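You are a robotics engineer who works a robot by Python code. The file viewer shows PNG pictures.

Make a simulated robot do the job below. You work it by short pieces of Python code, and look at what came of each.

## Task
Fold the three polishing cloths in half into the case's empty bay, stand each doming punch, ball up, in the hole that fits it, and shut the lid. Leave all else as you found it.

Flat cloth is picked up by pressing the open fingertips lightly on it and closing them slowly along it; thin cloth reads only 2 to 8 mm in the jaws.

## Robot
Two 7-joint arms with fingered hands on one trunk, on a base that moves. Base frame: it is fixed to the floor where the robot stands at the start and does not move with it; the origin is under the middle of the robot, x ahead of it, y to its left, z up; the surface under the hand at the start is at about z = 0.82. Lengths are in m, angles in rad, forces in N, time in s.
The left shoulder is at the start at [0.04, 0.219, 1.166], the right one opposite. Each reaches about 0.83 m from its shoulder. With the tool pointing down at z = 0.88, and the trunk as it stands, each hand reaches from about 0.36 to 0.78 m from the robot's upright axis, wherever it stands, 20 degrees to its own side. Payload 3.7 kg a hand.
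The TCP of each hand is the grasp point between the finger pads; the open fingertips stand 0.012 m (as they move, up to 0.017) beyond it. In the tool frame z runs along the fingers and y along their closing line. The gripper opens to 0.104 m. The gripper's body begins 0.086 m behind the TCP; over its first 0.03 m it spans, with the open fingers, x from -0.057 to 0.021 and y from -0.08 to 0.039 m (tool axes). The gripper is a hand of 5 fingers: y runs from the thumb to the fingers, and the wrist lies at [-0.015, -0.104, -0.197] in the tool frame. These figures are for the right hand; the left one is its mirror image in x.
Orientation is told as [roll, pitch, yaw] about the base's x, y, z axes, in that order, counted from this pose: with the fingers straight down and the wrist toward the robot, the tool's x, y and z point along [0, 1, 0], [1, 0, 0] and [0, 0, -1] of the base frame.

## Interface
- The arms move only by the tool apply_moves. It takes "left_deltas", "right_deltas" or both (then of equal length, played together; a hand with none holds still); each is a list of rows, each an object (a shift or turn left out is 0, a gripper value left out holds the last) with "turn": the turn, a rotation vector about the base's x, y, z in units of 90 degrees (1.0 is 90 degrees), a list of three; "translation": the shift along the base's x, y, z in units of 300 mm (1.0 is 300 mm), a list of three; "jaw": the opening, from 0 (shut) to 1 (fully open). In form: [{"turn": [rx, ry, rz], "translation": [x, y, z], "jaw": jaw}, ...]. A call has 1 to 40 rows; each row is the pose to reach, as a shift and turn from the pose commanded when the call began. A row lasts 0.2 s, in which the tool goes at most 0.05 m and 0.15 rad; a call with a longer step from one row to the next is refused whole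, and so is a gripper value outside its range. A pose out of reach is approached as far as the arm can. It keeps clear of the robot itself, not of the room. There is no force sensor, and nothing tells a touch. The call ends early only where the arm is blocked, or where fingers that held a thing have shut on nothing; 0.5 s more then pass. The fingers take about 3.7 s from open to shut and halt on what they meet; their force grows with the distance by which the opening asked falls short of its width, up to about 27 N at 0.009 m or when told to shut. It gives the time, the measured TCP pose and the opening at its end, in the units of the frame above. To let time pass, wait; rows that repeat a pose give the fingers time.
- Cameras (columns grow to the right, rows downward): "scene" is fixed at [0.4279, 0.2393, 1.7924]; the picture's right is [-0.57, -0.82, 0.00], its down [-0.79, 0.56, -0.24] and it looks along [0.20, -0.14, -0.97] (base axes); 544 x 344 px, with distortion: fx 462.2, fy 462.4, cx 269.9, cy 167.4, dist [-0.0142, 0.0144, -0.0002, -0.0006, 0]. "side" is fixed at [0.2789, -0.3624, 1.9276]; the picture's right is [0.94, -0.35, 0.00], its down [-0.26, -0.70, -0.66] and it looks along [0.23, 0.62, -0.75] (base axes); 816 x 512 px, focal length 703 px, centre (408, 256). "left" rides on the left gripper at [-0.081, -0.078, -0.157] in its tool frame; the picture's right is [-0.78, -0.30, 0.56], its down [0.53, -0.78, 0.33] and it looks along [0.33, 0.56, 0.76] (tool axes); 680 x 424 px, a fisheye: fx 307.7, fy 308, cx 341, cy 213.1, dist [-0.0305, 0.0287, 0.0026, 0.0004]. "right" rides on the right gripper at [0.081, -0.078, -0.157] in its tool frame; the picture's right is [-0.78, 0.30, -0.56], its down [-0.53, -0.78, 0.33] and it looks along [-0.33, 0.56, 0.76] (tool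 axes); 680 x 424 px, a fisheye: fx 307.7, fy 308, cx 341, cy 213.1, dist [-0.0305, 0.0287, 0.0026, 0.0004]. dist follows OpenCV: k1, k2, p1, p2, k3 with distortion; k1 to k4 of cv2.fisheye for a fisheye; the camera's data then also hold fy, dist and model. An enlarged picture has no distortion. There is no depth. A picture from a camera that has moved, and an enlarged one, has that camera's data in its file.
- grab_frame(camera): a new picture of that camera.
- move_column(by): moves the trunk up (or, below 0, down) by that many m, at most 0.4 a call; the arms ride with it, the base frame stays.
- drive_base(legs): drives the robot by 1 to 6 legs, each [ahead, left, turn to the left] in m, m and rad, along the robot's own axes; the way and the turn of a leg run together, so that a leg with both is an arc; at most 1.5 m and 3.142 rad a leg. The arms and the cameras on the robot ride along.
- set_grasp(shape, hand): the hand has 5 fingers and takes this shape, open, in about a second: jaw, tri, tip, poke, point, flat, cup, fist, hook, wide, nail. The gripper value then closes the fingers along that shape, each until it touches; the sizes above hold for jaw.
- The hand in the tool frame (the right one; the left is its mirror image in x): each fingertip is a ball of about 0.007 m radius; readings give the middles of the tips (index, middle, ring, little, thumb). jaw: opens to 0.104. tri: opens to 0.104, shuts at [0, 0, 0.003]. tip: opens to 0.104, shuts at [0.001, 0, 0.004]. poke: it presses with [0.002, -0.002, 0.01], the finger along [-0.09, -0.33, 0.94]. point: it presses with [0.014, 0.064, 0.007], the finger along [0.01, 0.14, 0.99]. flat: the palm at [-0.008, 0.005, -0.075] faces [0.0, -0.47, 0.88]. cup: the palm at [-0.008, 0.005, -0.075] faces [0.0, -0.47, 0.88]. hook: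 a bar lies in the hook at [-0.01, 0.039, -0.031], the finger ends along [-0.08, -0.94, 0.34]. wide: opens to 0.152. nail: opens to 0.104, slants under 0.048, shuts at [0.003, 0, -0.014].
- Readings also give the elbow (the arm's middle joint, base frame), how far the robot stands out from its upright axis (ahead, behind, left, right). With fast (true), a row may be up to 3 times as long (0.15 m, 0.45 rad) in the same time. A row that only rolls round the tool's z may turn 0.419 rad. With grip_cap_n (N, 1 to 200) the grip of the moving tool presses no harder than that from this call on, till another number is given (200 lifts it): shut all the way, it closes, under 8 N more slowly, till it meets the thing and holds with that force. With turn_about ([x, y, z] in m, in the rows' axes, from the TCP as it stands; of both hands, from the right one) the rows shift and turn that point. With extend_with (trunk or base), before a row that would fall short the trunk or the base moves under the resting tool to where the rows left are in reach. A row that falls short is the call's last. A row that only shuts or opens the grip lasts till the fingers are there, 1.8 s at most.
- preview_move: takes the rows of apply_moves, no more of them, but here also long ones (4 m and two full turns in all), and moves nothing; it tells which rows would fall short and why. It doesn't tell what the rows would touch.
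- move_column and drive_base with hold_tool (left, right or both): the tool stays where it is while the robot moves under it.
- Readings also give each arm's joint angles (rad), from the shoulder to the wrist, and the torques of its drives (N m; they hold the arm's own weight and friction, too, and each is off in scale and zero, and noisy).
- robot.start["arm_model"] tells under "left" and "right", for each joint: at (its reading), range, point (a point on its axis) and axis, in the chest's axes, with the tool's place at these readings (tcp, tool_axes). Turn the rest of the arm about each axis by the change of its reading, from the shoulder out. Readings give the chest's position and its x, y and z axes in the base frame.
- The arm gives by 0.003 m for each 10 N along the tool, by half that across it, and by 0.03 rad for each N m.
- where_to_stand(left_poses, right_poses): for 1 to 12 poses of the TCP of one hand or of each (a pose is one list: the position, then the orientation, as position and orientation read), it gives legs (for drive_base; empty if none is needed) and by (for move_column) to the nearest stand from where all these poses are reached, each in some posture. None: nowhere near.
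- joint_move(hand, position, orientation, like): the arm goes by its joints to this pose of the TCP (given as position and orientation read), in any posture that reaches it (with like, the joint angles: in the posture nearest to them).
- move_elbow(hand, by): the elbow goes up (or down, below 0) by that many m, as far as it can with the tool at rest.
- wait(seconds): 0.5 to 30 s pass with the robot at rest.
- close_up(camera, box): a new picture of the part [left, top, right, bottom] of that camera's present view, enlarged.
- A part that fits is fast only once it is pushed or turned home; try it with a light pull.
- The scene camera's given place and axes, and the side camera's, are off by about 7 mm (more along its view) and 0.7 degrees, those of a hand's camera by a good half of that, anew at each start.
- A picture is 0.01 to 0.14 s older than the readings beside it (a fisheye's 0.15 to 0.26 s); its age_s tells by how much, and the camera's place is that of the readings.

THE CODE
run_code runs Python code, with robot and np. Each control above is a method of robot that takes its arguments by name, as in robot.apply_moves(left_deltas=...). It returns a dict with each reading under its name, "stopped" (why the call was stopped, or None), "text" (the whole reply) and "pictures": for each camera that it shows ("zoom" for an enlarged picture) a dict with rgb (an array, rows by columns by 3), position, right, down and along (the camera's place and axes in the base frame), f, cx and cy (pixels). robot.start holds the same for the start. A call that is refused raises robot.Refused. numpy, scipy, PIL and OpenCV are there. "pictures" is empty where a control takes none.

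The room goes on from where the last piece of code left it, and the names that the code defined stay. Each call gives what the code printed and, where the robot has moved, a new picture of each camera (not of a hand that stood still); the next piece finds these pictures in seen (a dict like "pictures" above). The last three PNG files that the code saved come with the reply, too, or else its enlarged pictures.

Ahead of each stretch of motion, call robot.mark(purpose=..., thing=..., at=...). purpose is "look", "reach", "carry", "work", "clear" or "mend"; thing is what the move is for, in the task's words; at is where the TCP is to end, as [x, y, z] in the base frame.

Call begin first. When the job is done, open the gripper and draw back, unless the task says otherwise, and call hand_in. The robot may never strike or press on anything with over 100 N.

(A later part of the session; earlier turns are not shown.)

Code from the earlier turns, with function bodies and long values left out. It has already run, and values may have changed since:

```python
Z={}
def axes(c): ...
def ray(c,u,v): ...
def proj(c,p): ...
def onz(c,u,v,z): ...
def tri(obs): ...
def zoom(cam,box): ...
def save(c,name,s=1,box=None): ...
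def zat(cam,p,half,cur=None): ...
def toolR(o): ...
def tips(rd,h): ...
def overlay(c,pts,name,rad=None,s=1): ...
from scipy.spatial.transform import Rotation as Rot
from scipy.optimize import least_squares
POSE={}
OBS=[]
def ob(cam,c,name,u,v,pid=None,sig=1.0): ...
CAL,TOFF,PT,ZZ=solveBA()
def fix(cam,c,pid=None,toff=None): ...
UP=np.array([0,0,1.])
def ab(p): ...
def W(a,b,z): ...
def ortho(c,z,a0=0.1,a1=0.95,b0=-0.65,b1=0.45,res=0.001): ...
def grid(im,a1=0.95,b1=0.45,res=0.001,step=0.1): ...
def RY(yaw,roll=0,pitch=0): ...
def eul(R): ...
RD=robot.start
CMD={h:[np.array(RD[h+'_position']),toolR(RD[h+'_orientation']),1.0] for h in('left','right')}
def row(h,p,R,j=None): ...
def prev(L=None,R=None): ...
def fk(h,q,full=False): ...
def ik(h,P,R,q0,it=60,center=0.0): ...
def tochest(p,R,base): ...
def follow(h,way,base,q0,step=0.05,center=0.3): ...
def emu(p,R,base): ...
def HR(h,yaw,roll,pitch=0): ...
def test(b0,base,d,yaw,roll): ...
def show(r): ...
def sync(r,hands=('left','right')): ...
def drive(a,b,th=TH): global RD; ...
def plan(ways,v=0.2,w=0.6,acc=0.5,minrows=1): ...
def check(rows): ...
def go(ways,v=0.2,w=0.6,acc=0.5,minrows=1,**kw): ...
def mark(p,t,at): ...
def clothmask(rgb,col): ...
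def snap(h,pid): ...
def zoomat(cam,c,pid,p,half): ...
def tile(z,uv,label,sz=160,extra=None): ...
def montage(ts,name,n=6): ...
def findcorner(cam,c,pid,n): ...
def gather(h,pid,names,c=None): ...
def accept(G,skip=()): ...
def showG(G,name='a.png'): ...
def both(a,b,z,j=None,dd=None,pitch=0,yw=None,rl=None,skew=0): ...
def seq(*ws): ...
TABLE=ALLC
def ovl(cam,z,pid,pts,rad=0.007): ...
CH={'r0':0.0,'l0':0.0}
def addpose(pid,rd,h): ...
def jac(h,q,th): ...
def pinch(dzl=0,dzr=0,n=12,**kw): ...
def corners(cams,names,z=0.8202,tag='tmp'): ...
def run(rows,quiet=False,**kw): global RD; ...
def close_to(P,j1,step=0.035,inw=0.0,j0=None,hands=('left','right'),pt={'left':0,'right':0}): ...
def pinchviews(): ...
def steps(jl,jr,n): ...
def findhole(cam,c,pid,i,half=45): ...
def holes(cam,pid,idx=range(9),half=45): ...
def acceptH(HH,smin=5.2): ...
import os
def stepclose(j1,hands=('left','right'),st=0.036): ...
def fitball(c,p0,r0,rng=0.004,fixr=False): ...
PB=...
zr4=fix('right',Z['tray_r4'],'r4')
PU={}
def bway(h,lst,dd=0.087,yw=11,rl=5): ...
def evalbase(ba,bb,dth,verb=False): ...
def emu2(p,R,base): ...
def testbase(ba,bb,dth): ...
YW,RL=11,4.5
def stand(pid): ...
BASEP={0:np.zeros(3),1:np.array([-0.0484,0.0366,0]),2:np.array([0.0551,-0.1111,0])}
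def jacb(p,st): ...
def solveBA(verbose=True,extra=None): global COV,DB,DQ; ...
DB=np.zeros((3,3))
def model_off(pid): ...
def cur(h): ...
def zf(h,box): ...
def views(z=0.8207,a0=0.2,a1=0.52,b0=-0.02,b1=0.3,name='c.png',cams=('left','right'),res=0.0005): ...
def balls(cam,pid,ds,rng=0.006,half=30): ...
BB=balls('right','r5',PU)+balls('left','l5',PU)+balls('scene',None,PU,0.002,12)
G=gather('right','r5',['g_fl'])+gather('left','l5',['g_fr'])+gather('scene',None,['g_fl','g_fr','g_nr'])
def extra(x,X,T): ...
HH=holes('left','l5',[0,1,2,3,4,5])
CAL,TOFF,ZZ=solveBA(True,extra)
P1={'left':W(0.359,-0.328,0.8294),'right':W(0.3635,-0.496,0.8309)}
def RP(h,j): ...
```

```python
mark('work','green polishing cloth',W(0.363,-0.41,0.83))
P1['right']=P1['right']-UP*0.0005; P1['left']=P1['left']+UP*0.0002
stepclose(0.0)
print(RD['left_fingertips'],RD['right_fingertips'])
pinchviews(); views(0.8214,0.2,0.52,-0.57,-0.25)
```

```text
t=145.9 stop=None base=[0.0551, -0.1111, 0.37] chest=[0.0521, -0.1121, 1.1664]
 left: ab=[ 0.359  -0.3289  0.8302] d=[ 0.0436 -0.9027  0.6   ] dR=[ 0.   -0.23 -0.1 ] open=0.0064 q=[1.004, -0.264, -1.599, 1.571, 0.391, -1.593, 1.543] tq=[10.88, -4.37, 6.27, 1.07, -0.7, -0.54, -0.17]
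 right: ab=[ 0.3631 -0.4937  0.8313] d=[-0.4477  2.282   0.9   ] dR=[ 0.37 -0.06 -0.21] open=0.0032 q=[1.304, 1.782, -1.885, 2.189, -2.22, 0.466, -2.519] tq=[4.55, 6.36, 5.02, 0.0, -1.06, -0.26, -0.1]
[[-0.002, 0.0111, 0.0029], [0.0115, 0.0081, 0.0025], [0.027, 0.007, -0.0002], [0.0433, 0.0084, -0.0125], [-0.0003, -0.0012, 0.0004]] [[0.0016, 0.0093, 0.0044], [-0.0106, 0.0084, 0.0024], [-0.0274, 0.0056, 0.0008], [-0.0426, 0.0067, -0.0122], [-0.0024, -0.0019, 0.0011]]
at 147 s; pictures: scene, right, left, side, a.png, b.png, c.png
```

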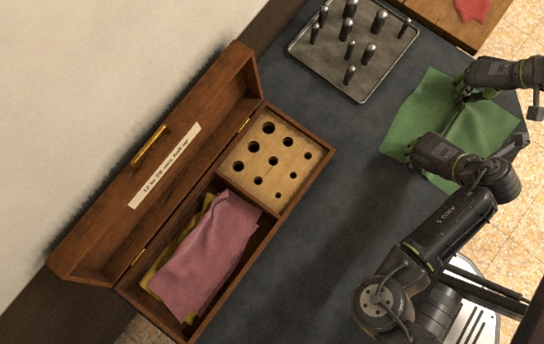

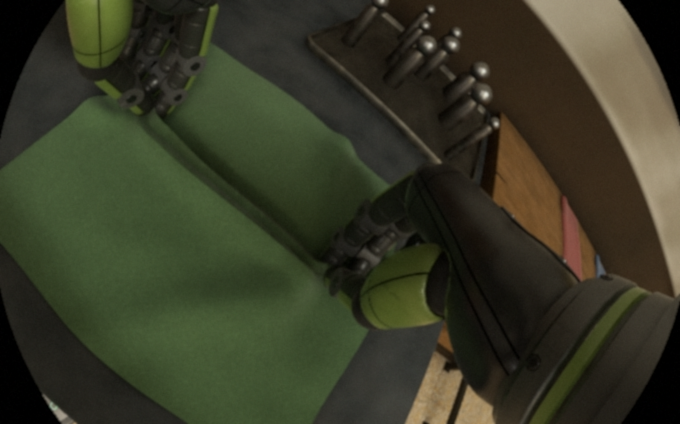

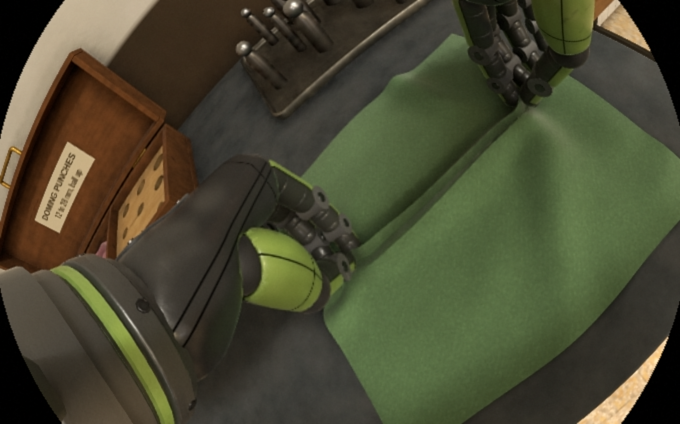

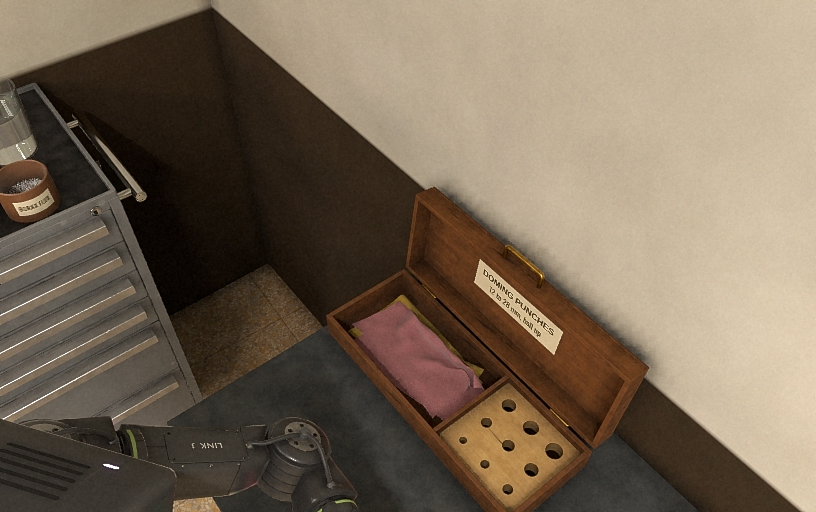

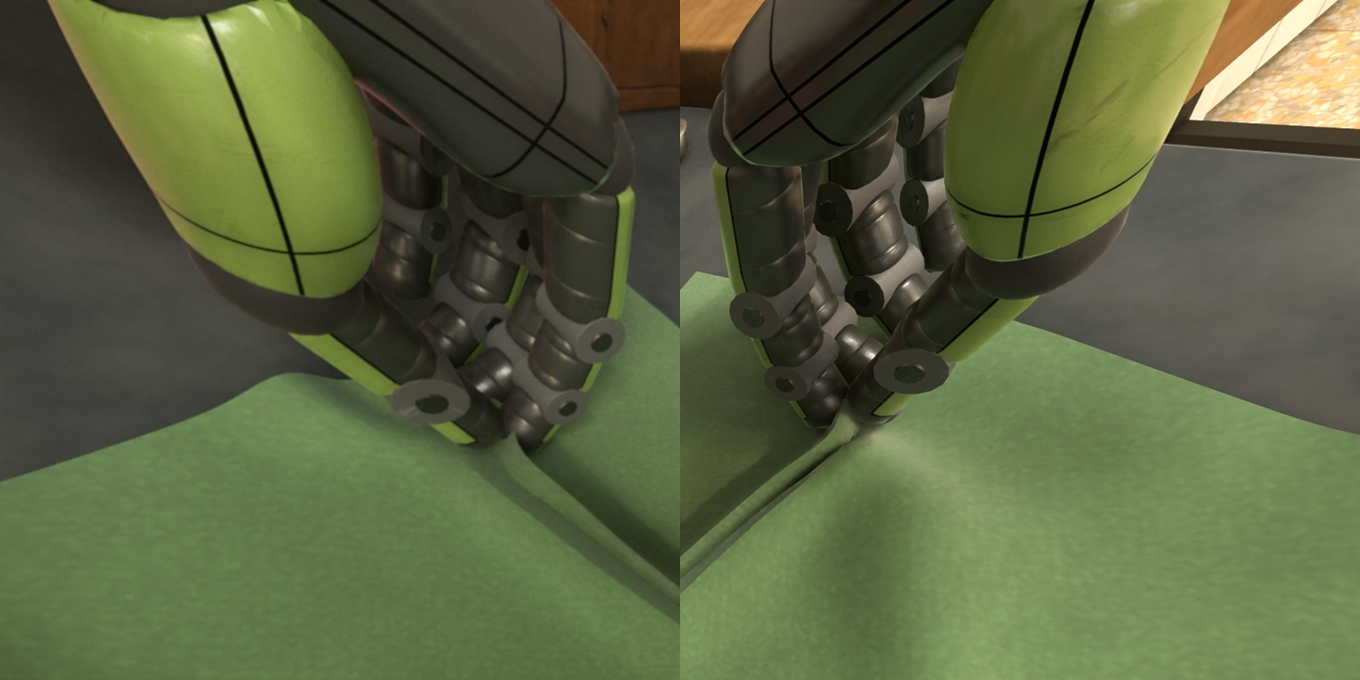

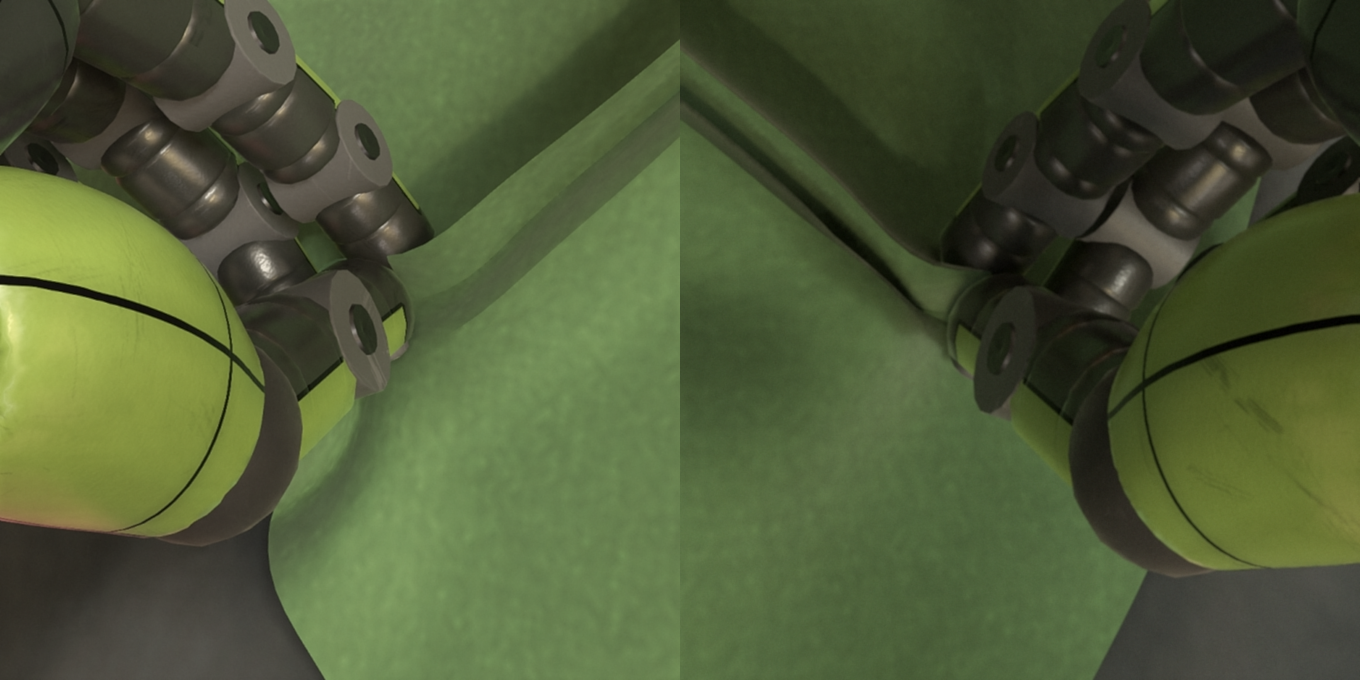

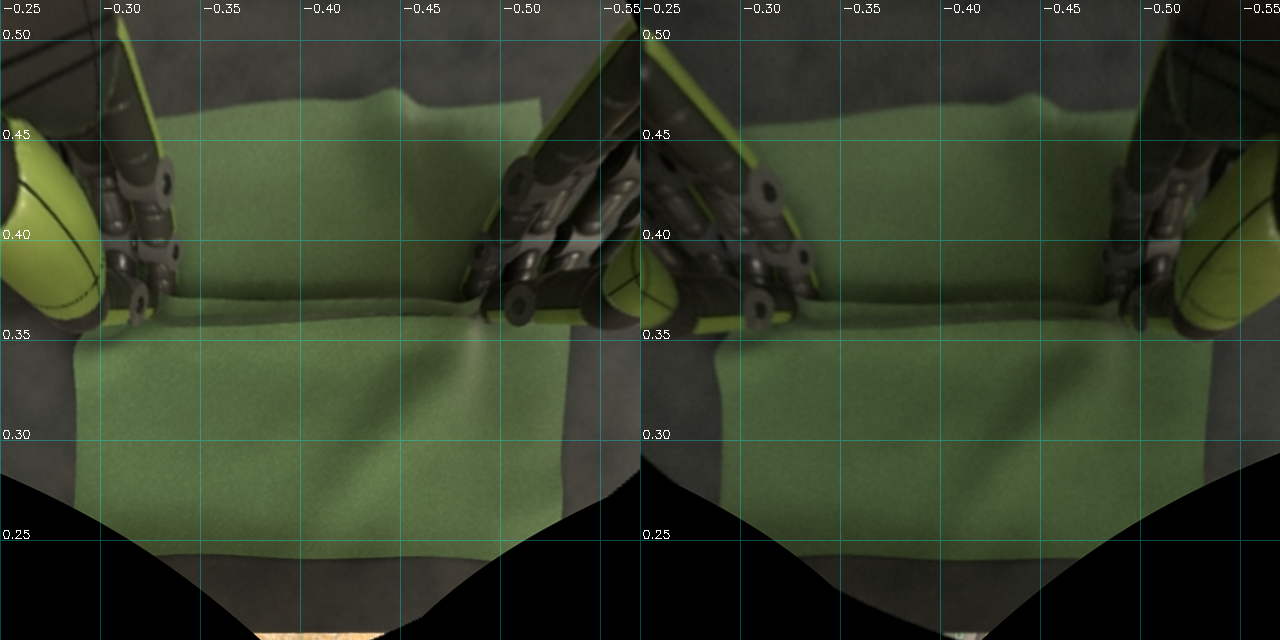

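```python
mark('carry','green polishing cloth',W(0.362,-0.41,0.865))
go({h:[(CMD[h][0]+UP*0.035,None,0)] for h in CMD},v=0.03)
print(RD['left_fingertips'],RD['right_fingertips'])
pinchviews(); views(0.8214,0.2,0.52,-0.57,-0.25)
```

```text
t=148.8 stop=None base=[0.0551, -0.1111, 0.37] chest=[0.0521, -0.112, 1.1659]
 left: ab=[ 0.3592 -0.3283  0.8644] d=[ 0.227  -0.3314 -0.2   ] dR=[ 0.11 -0.21 -0.04] open=0.0032 q=[1.044, -0.278, -1.532, 1.614, 0.431, -1.67, 1.517] tq=[11.99, -5.11, 6.91, 1.37, -0.7, -0.2, -0.12]
 right: ab=[ 0.3632 -0.4956  0.8655] d=[-0.3315  0.3542  0.1   ] dR=[ 0.17 -0.17 -0.21] open=0.002 q=[1.332, 1.843, -1.785, 2.238, -2.044, 0.56, -2.656] tq=[3.33, 5.37, 5.72, 1.11, -0.47, -0.58, -0.02]
[[-0.0082, 0.0099, 0.0038], [0.0107, 0.0055, 0.0021], [0.0262, 0.0043, 0.0006], [0.0424, 0.006, -0.0123], [-0.0008, -0.0001, -0.0005]] [[0.0056, 0.0099, 0.0042], [-0.0108, 0.0065, 0.0016], [-0.0278, 0.0029, 0.0014], [-0.0422, 0.0056, -0.012], [0.0006, -0.001, -0.0004]]
at 149 s; pictures: scene, right, left, side, a.png, b.png, c.png
```

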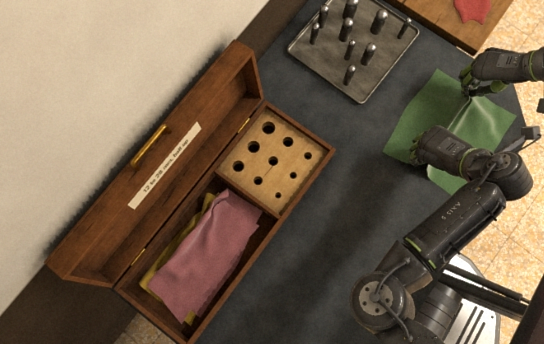

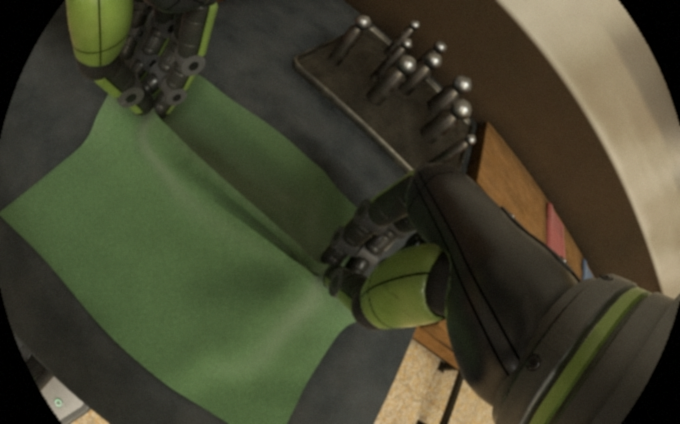

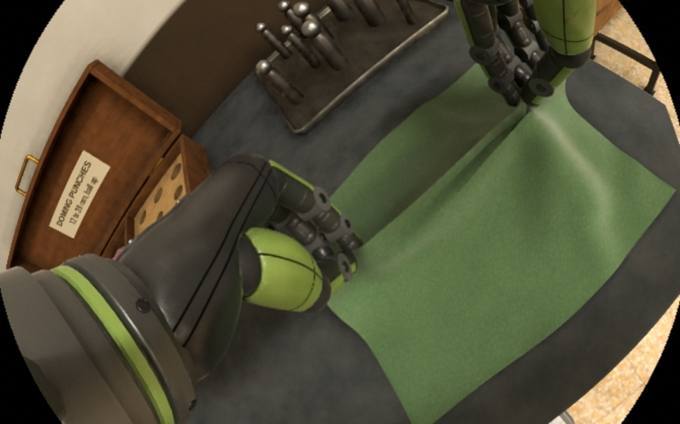

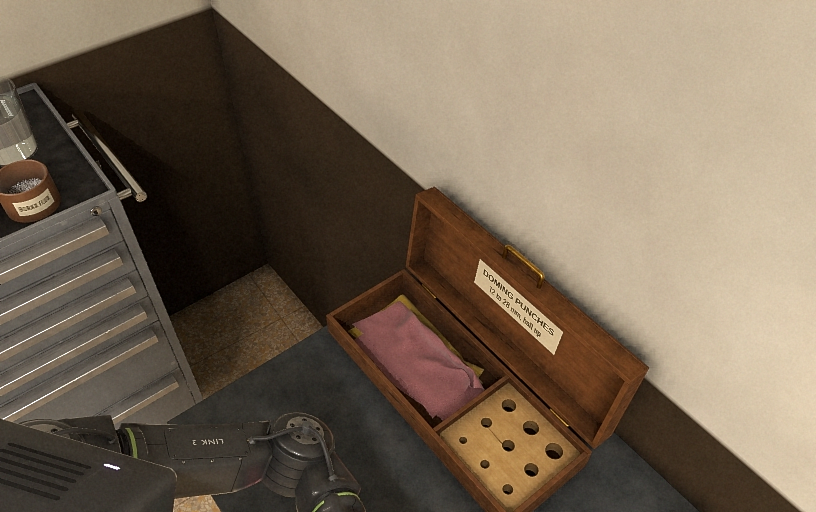

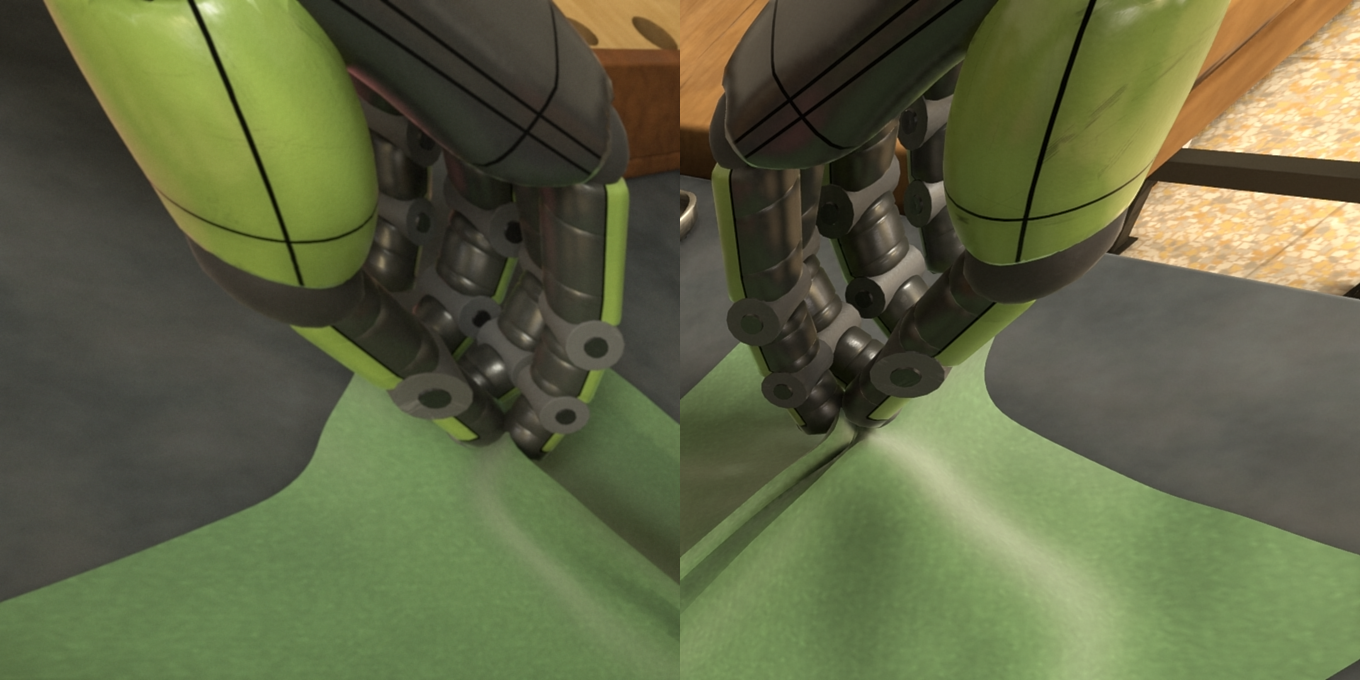

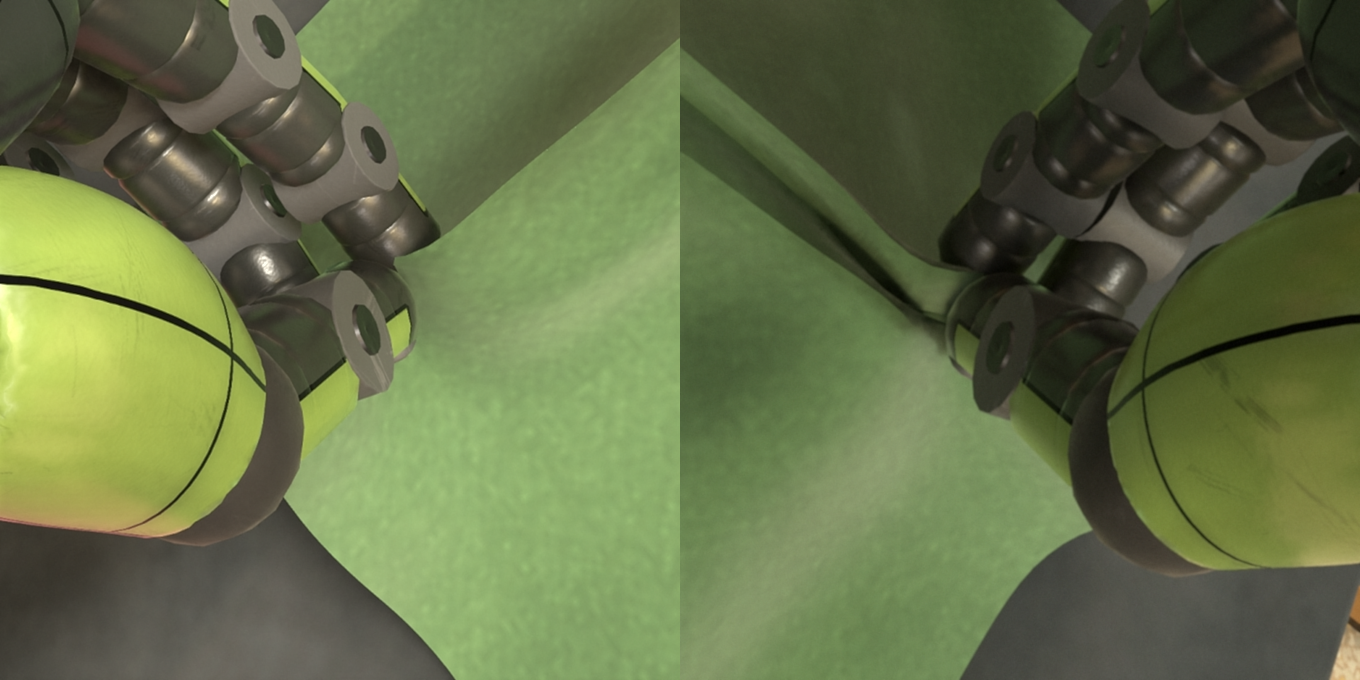

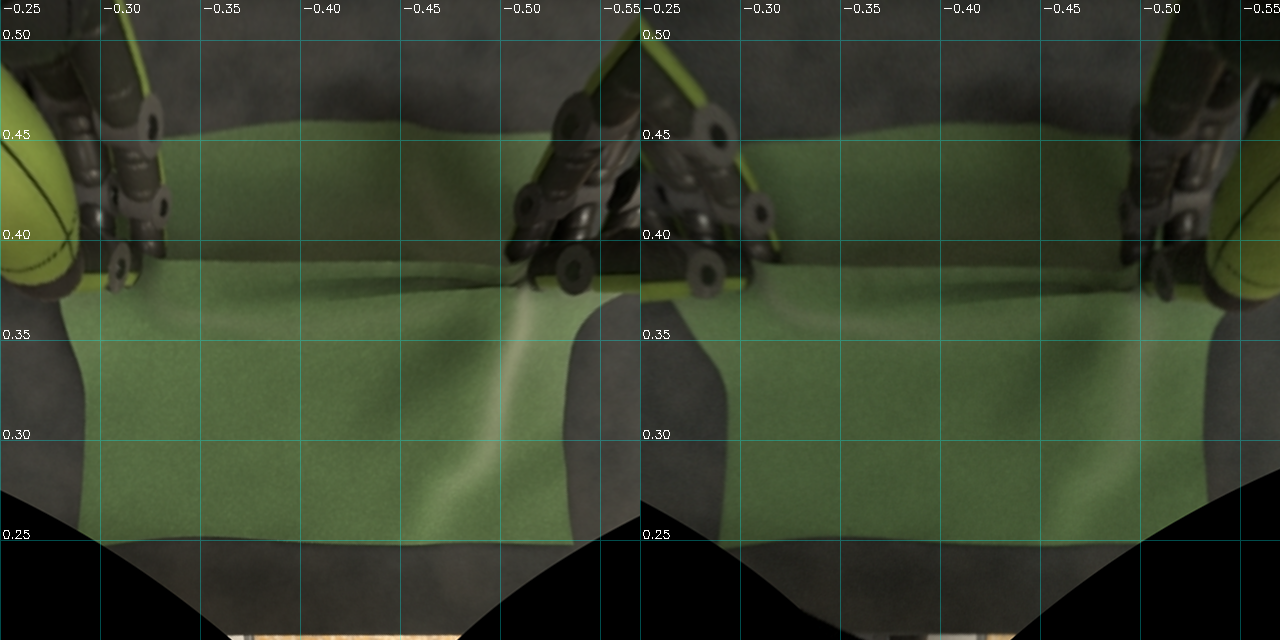

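```python
mark('carry','green polishing cloth',W(0.46,0.12,0.995))
YW,RL=10.5,5
go(seq(both(0.366,-0.408,0.935,0,dd=0.0835),both(0.40,-0.33,0.99,0,dd=0.0835),both(0.44,-0.1,0.997,0,dd=0.084),both(0.46,0.12,0.995,0,dd=0.0845)),v=0.14)
zl=zf('left',[300,50,600,390]); zr=zf('right',[40,50,380,350])
```

```text
t=154.4 stop=None base=[0.0551, -0.1111, 0.37] chest=[0.0517, -0.1061, 1.1725]
 left: ab=[0.4611 0.2063 0.9951] d=[1.1422 1.807  0.1   ] dR=[ 0.04 -0.23 -0.08] open=0.0032 q=[1.374, 1.342, -1.283, 2.039, 1.342, -1.061, 0.525] tq=[9.43, 2.45, 8.2, -0.88, -0.78, 0.46, -0.07]
 right: ab=[0.4598 0.0391 0.9964] d=[-0.2307  3.6235  1.4   ] dR=[0.09 0.05 0.12] open=0.002 q=[1.569, 0.026, -1.504, 1.688, -2.211, 1.527, -1.587] tq=[17.14, 2.5, 6.15, -0.28, -1.01, 0.0, -0.12]
at 155 s; pictures: scene, right, left, side, 504_zoom.png, 505_zoom.png
```

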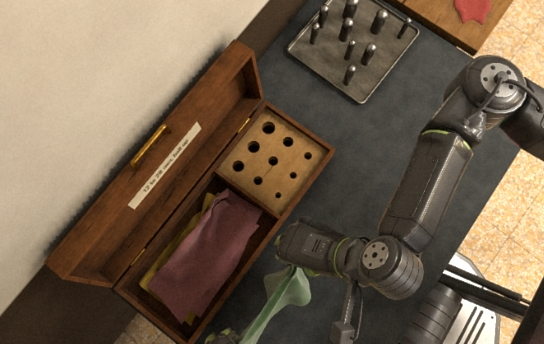

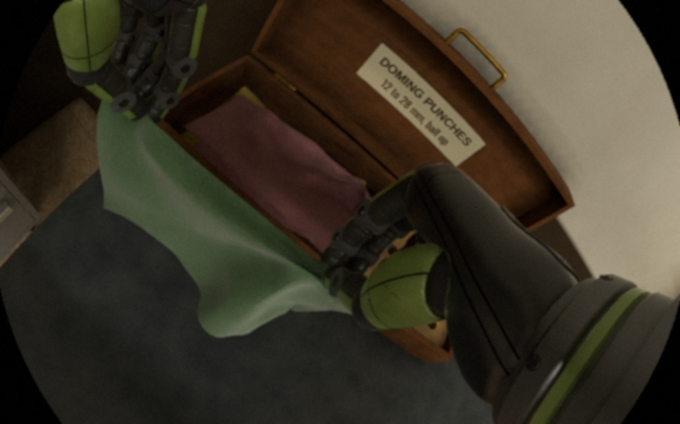

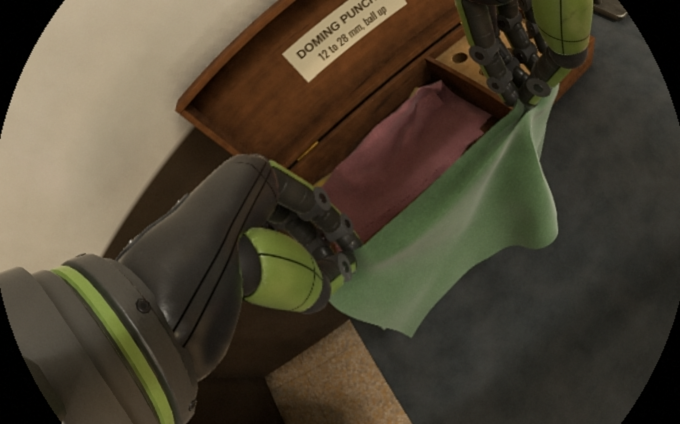

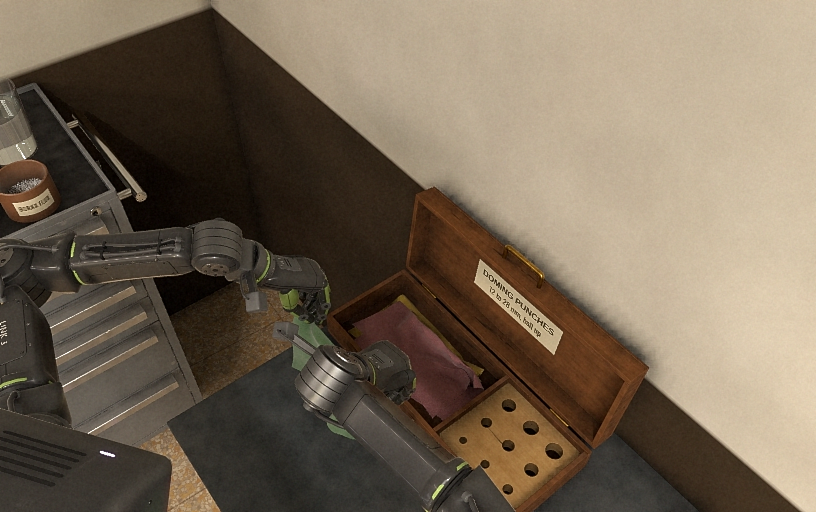

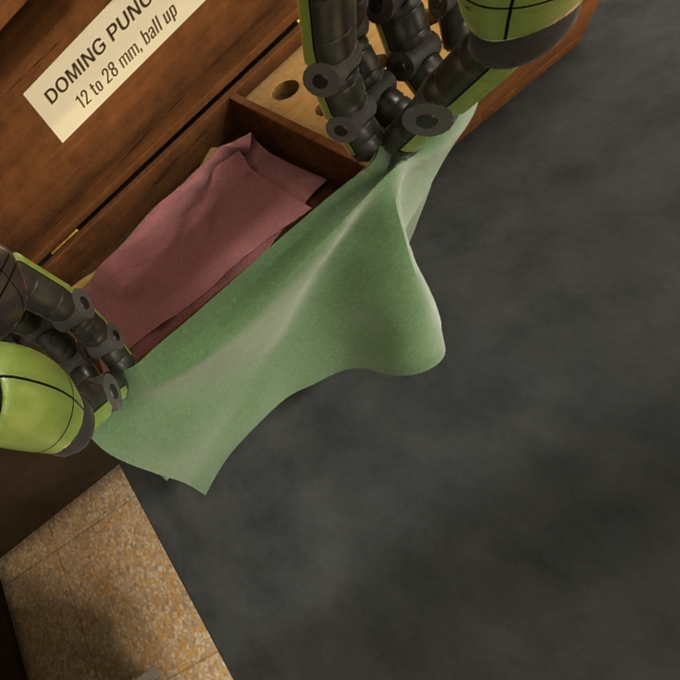

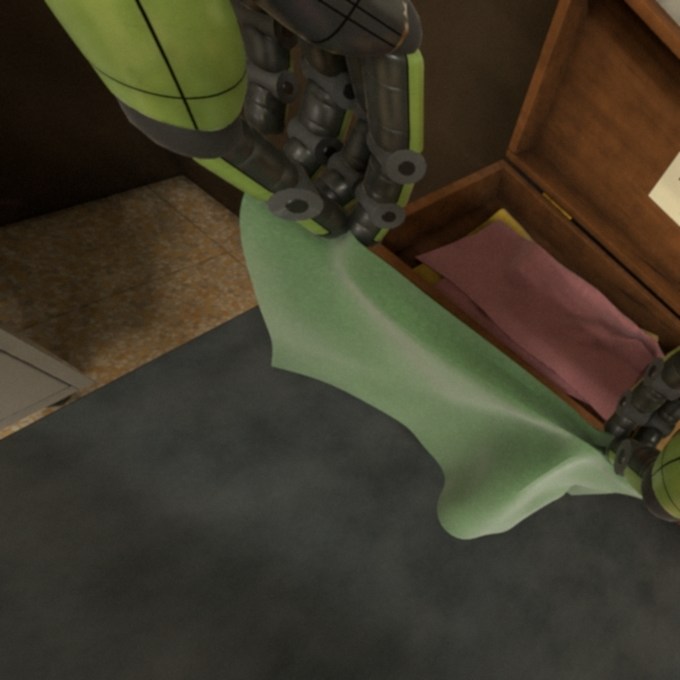

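```python
import inspect
print({k:(np.round(ab(v[0]),4), v[2]) for k,v in CMD.items()})
print(RD.keys())
```

```text
{'left': (array([0.46  , 0.2045, 0.995 ]), 0.0), 'right': (array([0.46  , 0.0355, 0.995 ]), 0.0)}
dict_keys(['stopped', 'text', 'time', 'left_position', 'left_orientation', 'left_opening', 'left_shape', 'left_fingertips', 'left_joint angles', 'left_joint torques', 'left_elbow', 'right_position', 'right_orientation', 'right_opening', 'right_shape', 'right_fingertips', 'right_joint angles', 'right_joint torques', 'right_elbow', "left joints allow a turn about the tool's z of", "right joints allow a turn about the tool's z of", 'trunk travel left (down, up)', 'robot x, y, heading', 'stands out', 'chest position', 'chest axes', 'pictures'])
at 155 s; pictures: none, as the robot has not moved
```

```python
save(cur('side'),'a.png'); save(cur('scene'),'b.png')
from PIL import Image
Image.fromarray(np.hstack([cur('left')['rgb'],cur('right')['rgb']])).save('c.png')
for pt in (0,-4,-8):
    ways=seq(both(0.512,0.122,0.958,dd=0.0845),both(0.58,0.125,0.932,dd=0.0845,pitch=pt/2),both(0.635,0.126,0.903,dd=0.0845,pitch=pt),both(0.668,0.126,0.883,dd=0.0845,pitch=pt))
    print(pt,check(plan(ways,0.1)))
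```

```text
0 True
-4 True
-8 True
at 161 s; pictures: scene, side, a.png, b.png, c.png
```

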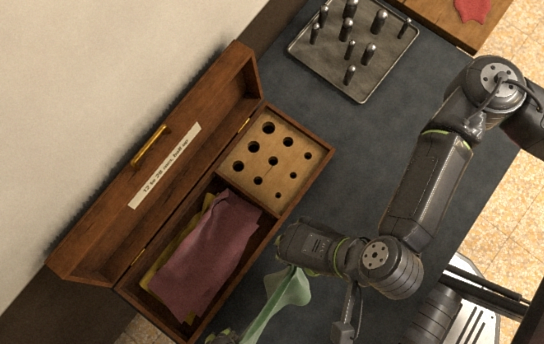

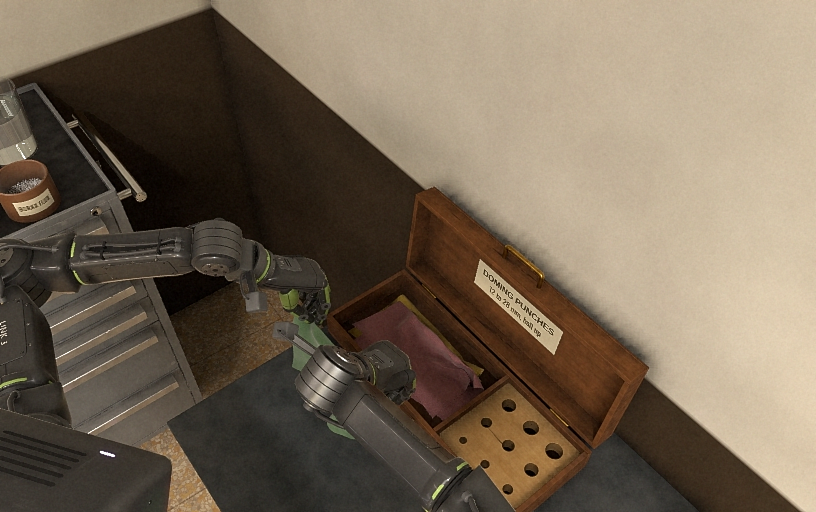

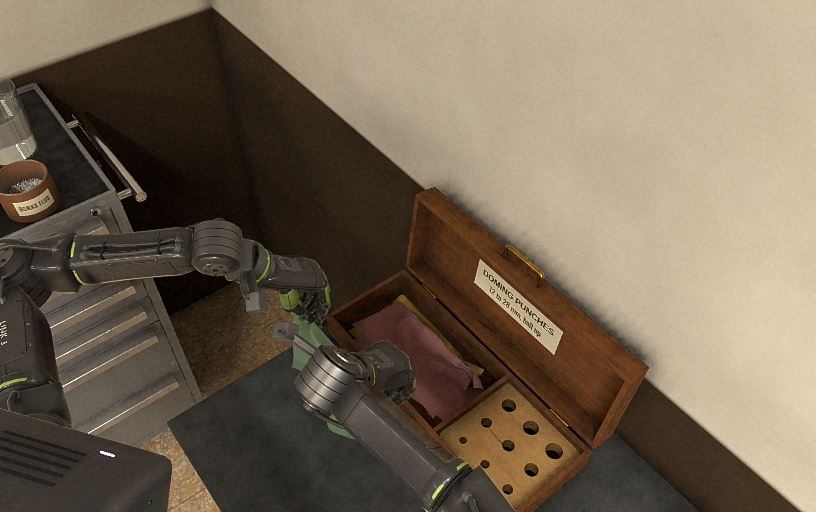

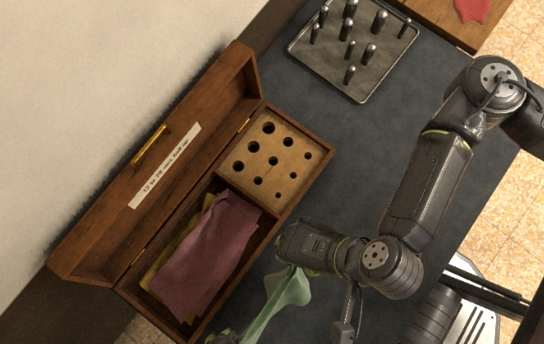

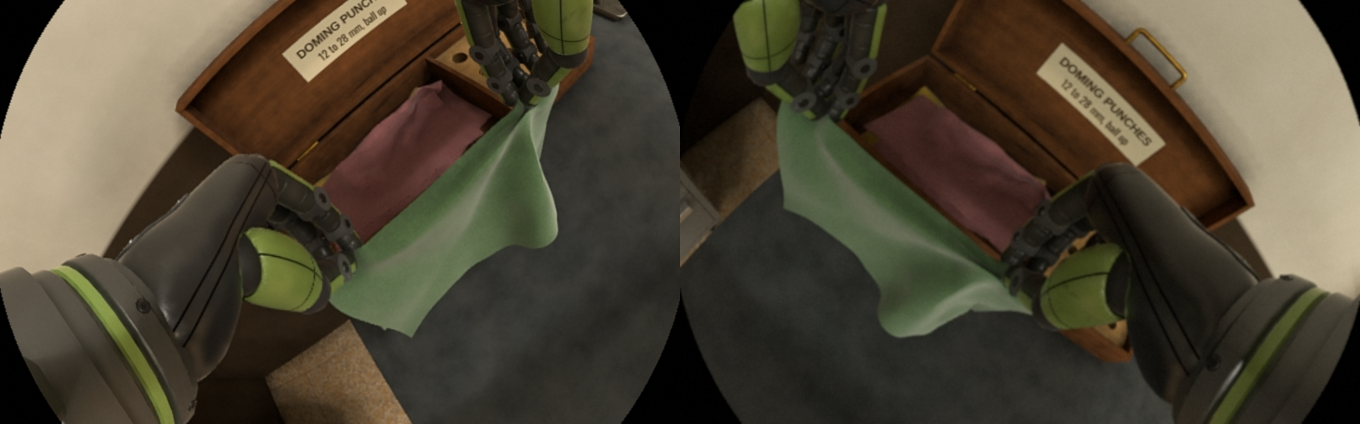

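```python
mark('carry','green polishing cloth',W(0.664,0.04,0.884))
ways=seq(both(0.515,0.124,0.955,dd=0.0845),both(0.58,0.126,0.930,dd=0.0845,pitch=-2),both(0.632,0.126,0.903,dd=0.0845,pitch=-4),both(0.660,0.126,0.886,dd=0.0845,pitch=-4))
go(ways,v=0.1)
views(0.84,0.48,0.76,-0.06,0.31)
```

```text
t=164.5 stop=None base=[0.0551, -0.1111, 0.37] chest=[0.0532, -0.1053, 1.1721]
 left: ab=[0.6605 0.2122 0.8852] d=[ 0.5019  1.7481 -0.8   ] dR=[-0.22  0.08  0.02] open=0.0032 q=[1.251, 0.77, -1.314, 1.114, 1.374, -0.775, 0.101] tq=[17.24, 2.88, 7.39, -0.38, -0.6, 0.89, -0.06]
 right: ab=[0.6599 0.0461 0.8862] d=[-0.1234  4.5849  0.2   ] dR=[-0.14  0.24 -0.23] open=0.002 q=[1.391, -0.209, -1.602, 0.674, -2.225, 0.909, -2.124] tq=[19.82, 2.68, 3.22, -0.45, -1.23, -0.26, -0.1]
at 165 s; pictures: scene, right, left, side, c.png
```

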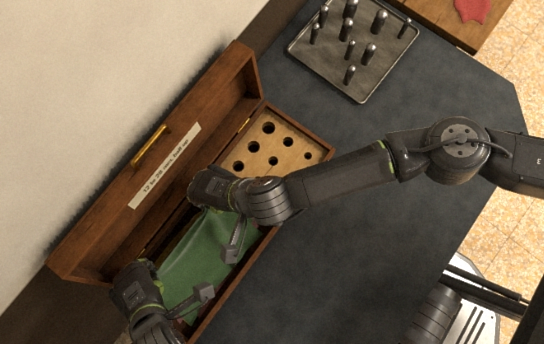

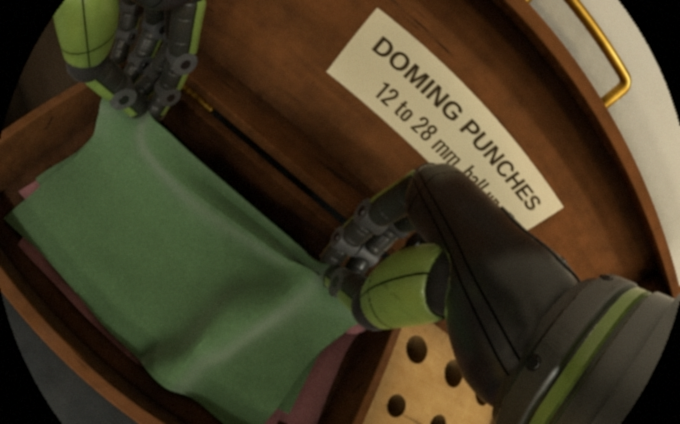

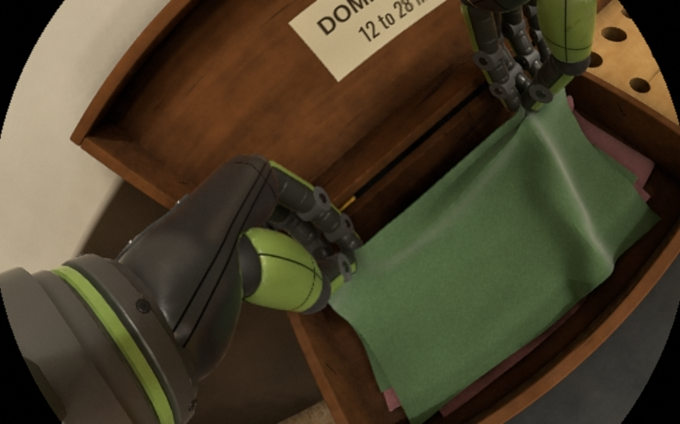

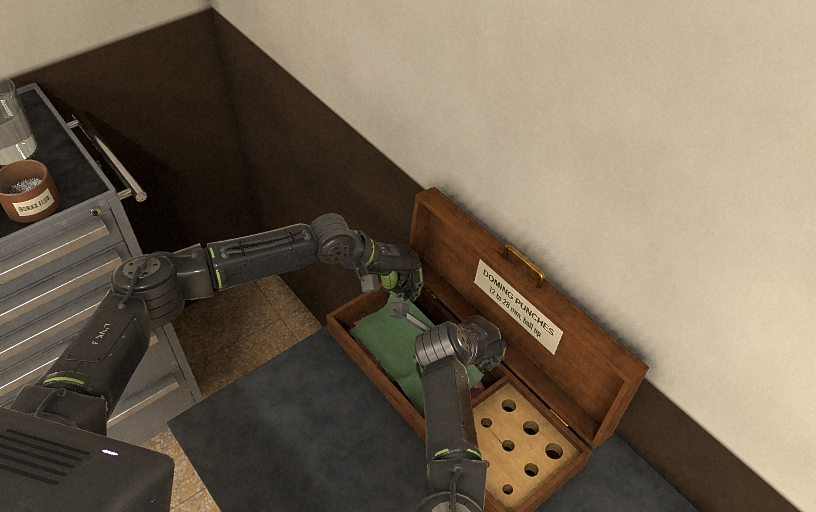

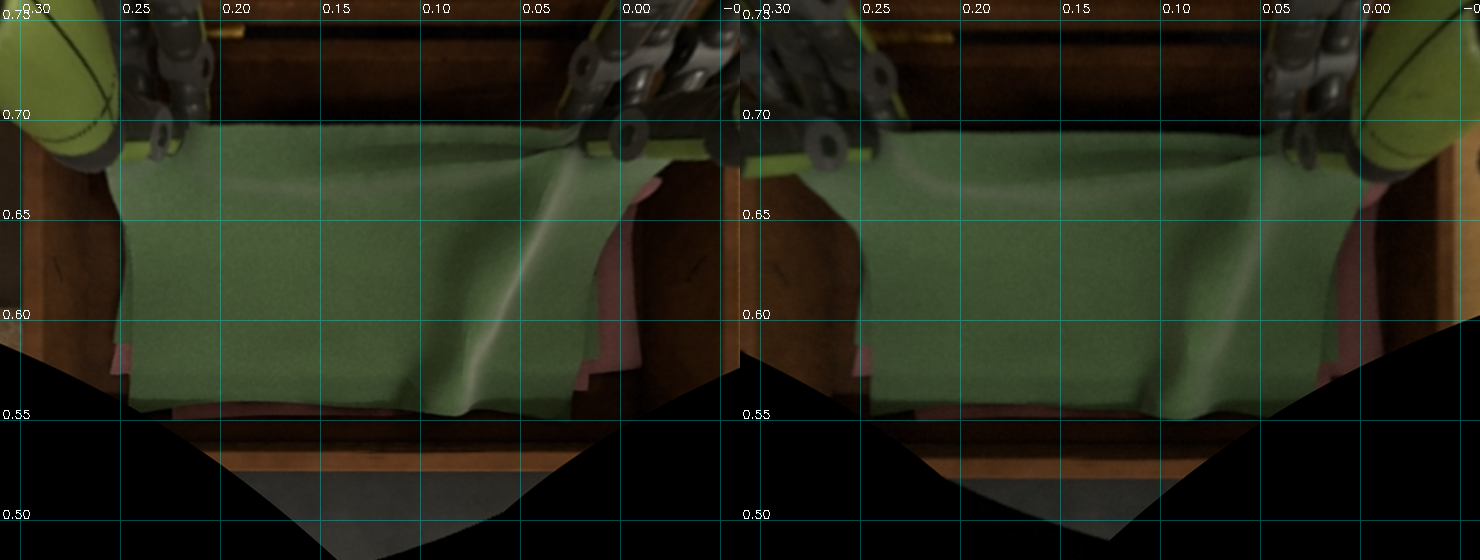

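```python
mark('clear','green polishing cloth',W(0.61,0.04,0.96))
ways=seq(both(0.667,0.126,0.877,j=0.0,dd=0.0845,pitch=-4),both(0.667,0.126,0.877,j=0.16,dd=0.0845,pitch=-4),both(0.670,0.126,0.884,j=0.25,dd=0.0845,pitch=-4),both(0.672,0.126,0.902,j=0.33,dd=0.0845,pitch=-4),both(0.655,0.126,0.935,j=0.36,dd=0.087,pitch=-2),both(0.61,0.126,0.965,j=0.4,dd=0.09))
go(ways,v=0.1)
views(0.845,0.48,0.76,-0.06,0.31)
```

```text
t=170.7 stop=None base=[0.0551, -0.1111, 0.37] chest=[0.053, -0.1058, 1.173]
 left: ab=[0.6104 0.2162 0.9652] d=[0.3967 0.1519 0.2   ] dR=[0.02 0.   0.09] open=0.0392 q=[1.391, 0.927, -1.323, 1.384, 1.381, -1.002, 0.244] tq=[15.95, 0.51, 8.57, 0.01, -0.22, 0.85, -0.03]
 right: ab=[0.6099 0.0365 0.9655] d=[-0.1425  0.5175  0.5   ] dR=[ 0.07 -0.16  0.12] open=0.0416 q=[1.52, -0.058, -1.525, 1.068, -2.171, 1.189, -2.014] tq=[20.33, 2.17, 5.6, 0.71, -0.83, -0.48, -0.02]
at 171 s; pictures: scene, right, left, side, c.png
```

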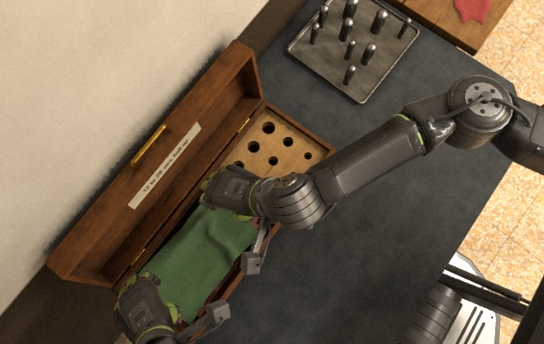

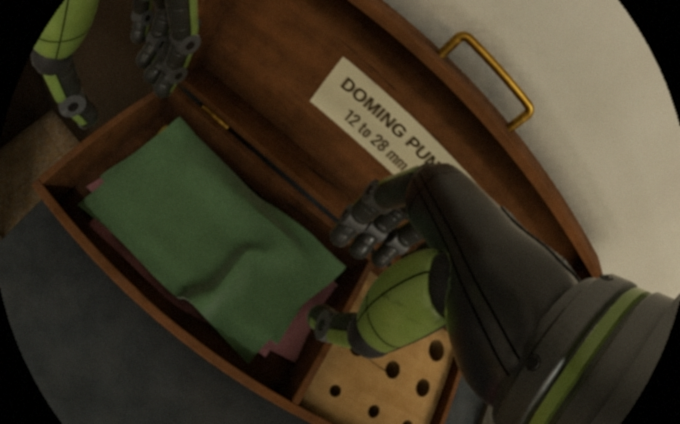

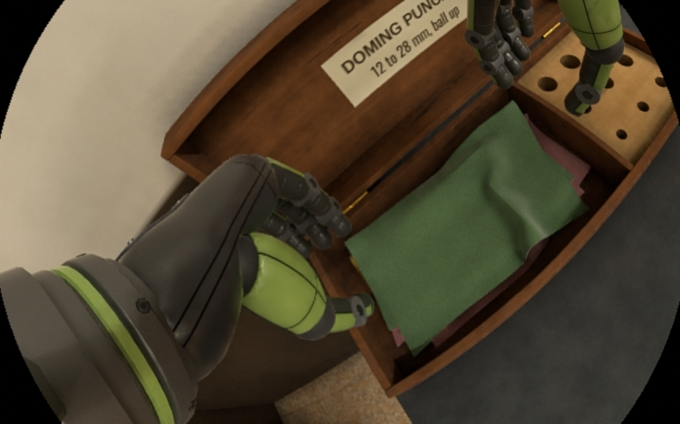

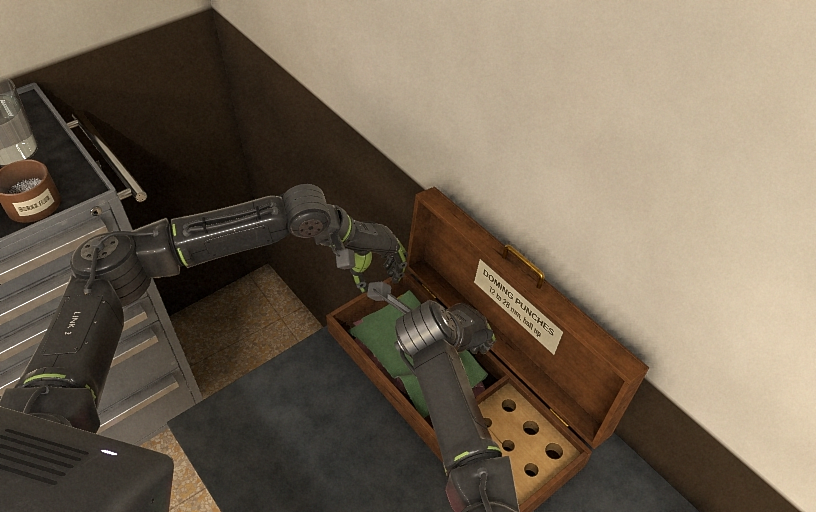

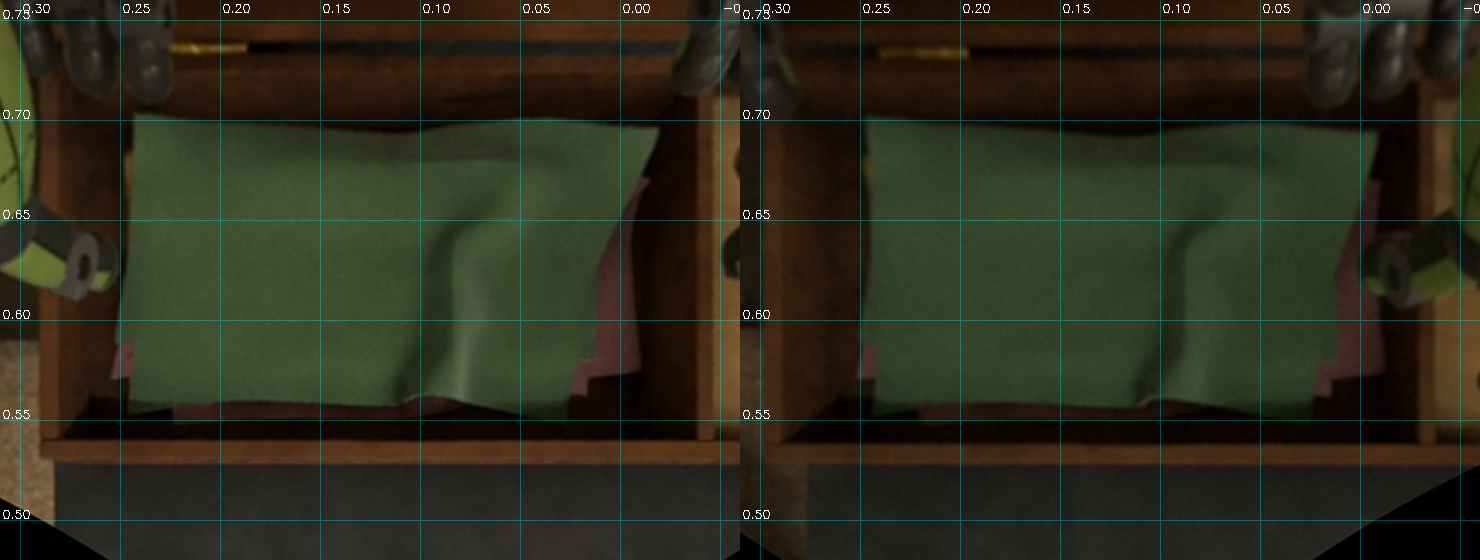

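```python
mark('reach','doming punch',W(0.67,-0.459,0.89))
RD=robot.set_grasp(shape='tri',hand='right')
print(RD['text'][:1500])
CMD['right'][2]=1.0
R=toolR(RD['right_orientation']) if True else None
p=np.array(RD['right_position']); 
print(np.round((np.array(RD['right_fingertips'])-p)@R,4))
```

```text
time: 171.6
left_position: [0.5151, 0.3927, 0.9651]
left_orientation: [-0.087, 0.0, 0.129]
left_opening: 0.0392
left_shape: jaw
left_fingertips: [[-0.0064, 0.0277, 0.0036], [0.0107, 0.028, 0.0045], [0.0267, 0.0289, 0.0002], [0.0435, 0.0297, -0.0119], [-0.0001, -0.0285, 0.0035]]
left_joint angles: [1.391, 0.927, -1.323, 1.384, 1.381, -1.002, 0.244]
left_joint torques: [15.67, 0.91, 8.58, 0.1, -0.24, 0.85, 0.01]
left_elbow: [0.1122, 0.4091, 1.1419]
right_position: [0.5695, 0.2213, 0.9655]
right_orientation: [0.085, -0.003, 0.496]
right_opening: 0.0972
right_shape: tri
right_fingertips: [[0.0091, 0.0559, 0.0038], [-0.0075, 0.0593, 0.0039], [-0.0246, -0.0072, -0.054], [-0.0364, -0.008, -0.058], [0.0007, -0.059, 0.002]]
right_joint angles: [1.52, -0.058, -1.525, 1.068, -2.171, 1.189, -2.014]
right_joint torques: [19.77, 1.62, 5.48, 0.62, -0.88, -0.5, 0.02]
right_elbow: [0.4471, -0.1511, 1.159]
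trunk travel left (down, up): [-0.41, 0.062]
robot x, y, heading: [0.0551, -0.1111, 0.37]
stands out: [0.68, 0.34, 0.53, 0.27]
chest position: [0.053, -0.1056, 1.173]
chest axes: [[0.9335, 0.3586, -0.0032], [-0.3586, 0.9335, -0.002], [0.0022, 0.003, 1.0]]
[[ 0.0393 -0.5745  0.9668]
 [ 0.0502 -0.5874  0.9676]
 [-0.0049 -0.6343  1.0209]
 [-0.0004 -0.6451  1.0252]
 [-0.0575 -0.6365  0.9602]]
at 172 s; pictures: scene, right, side
```

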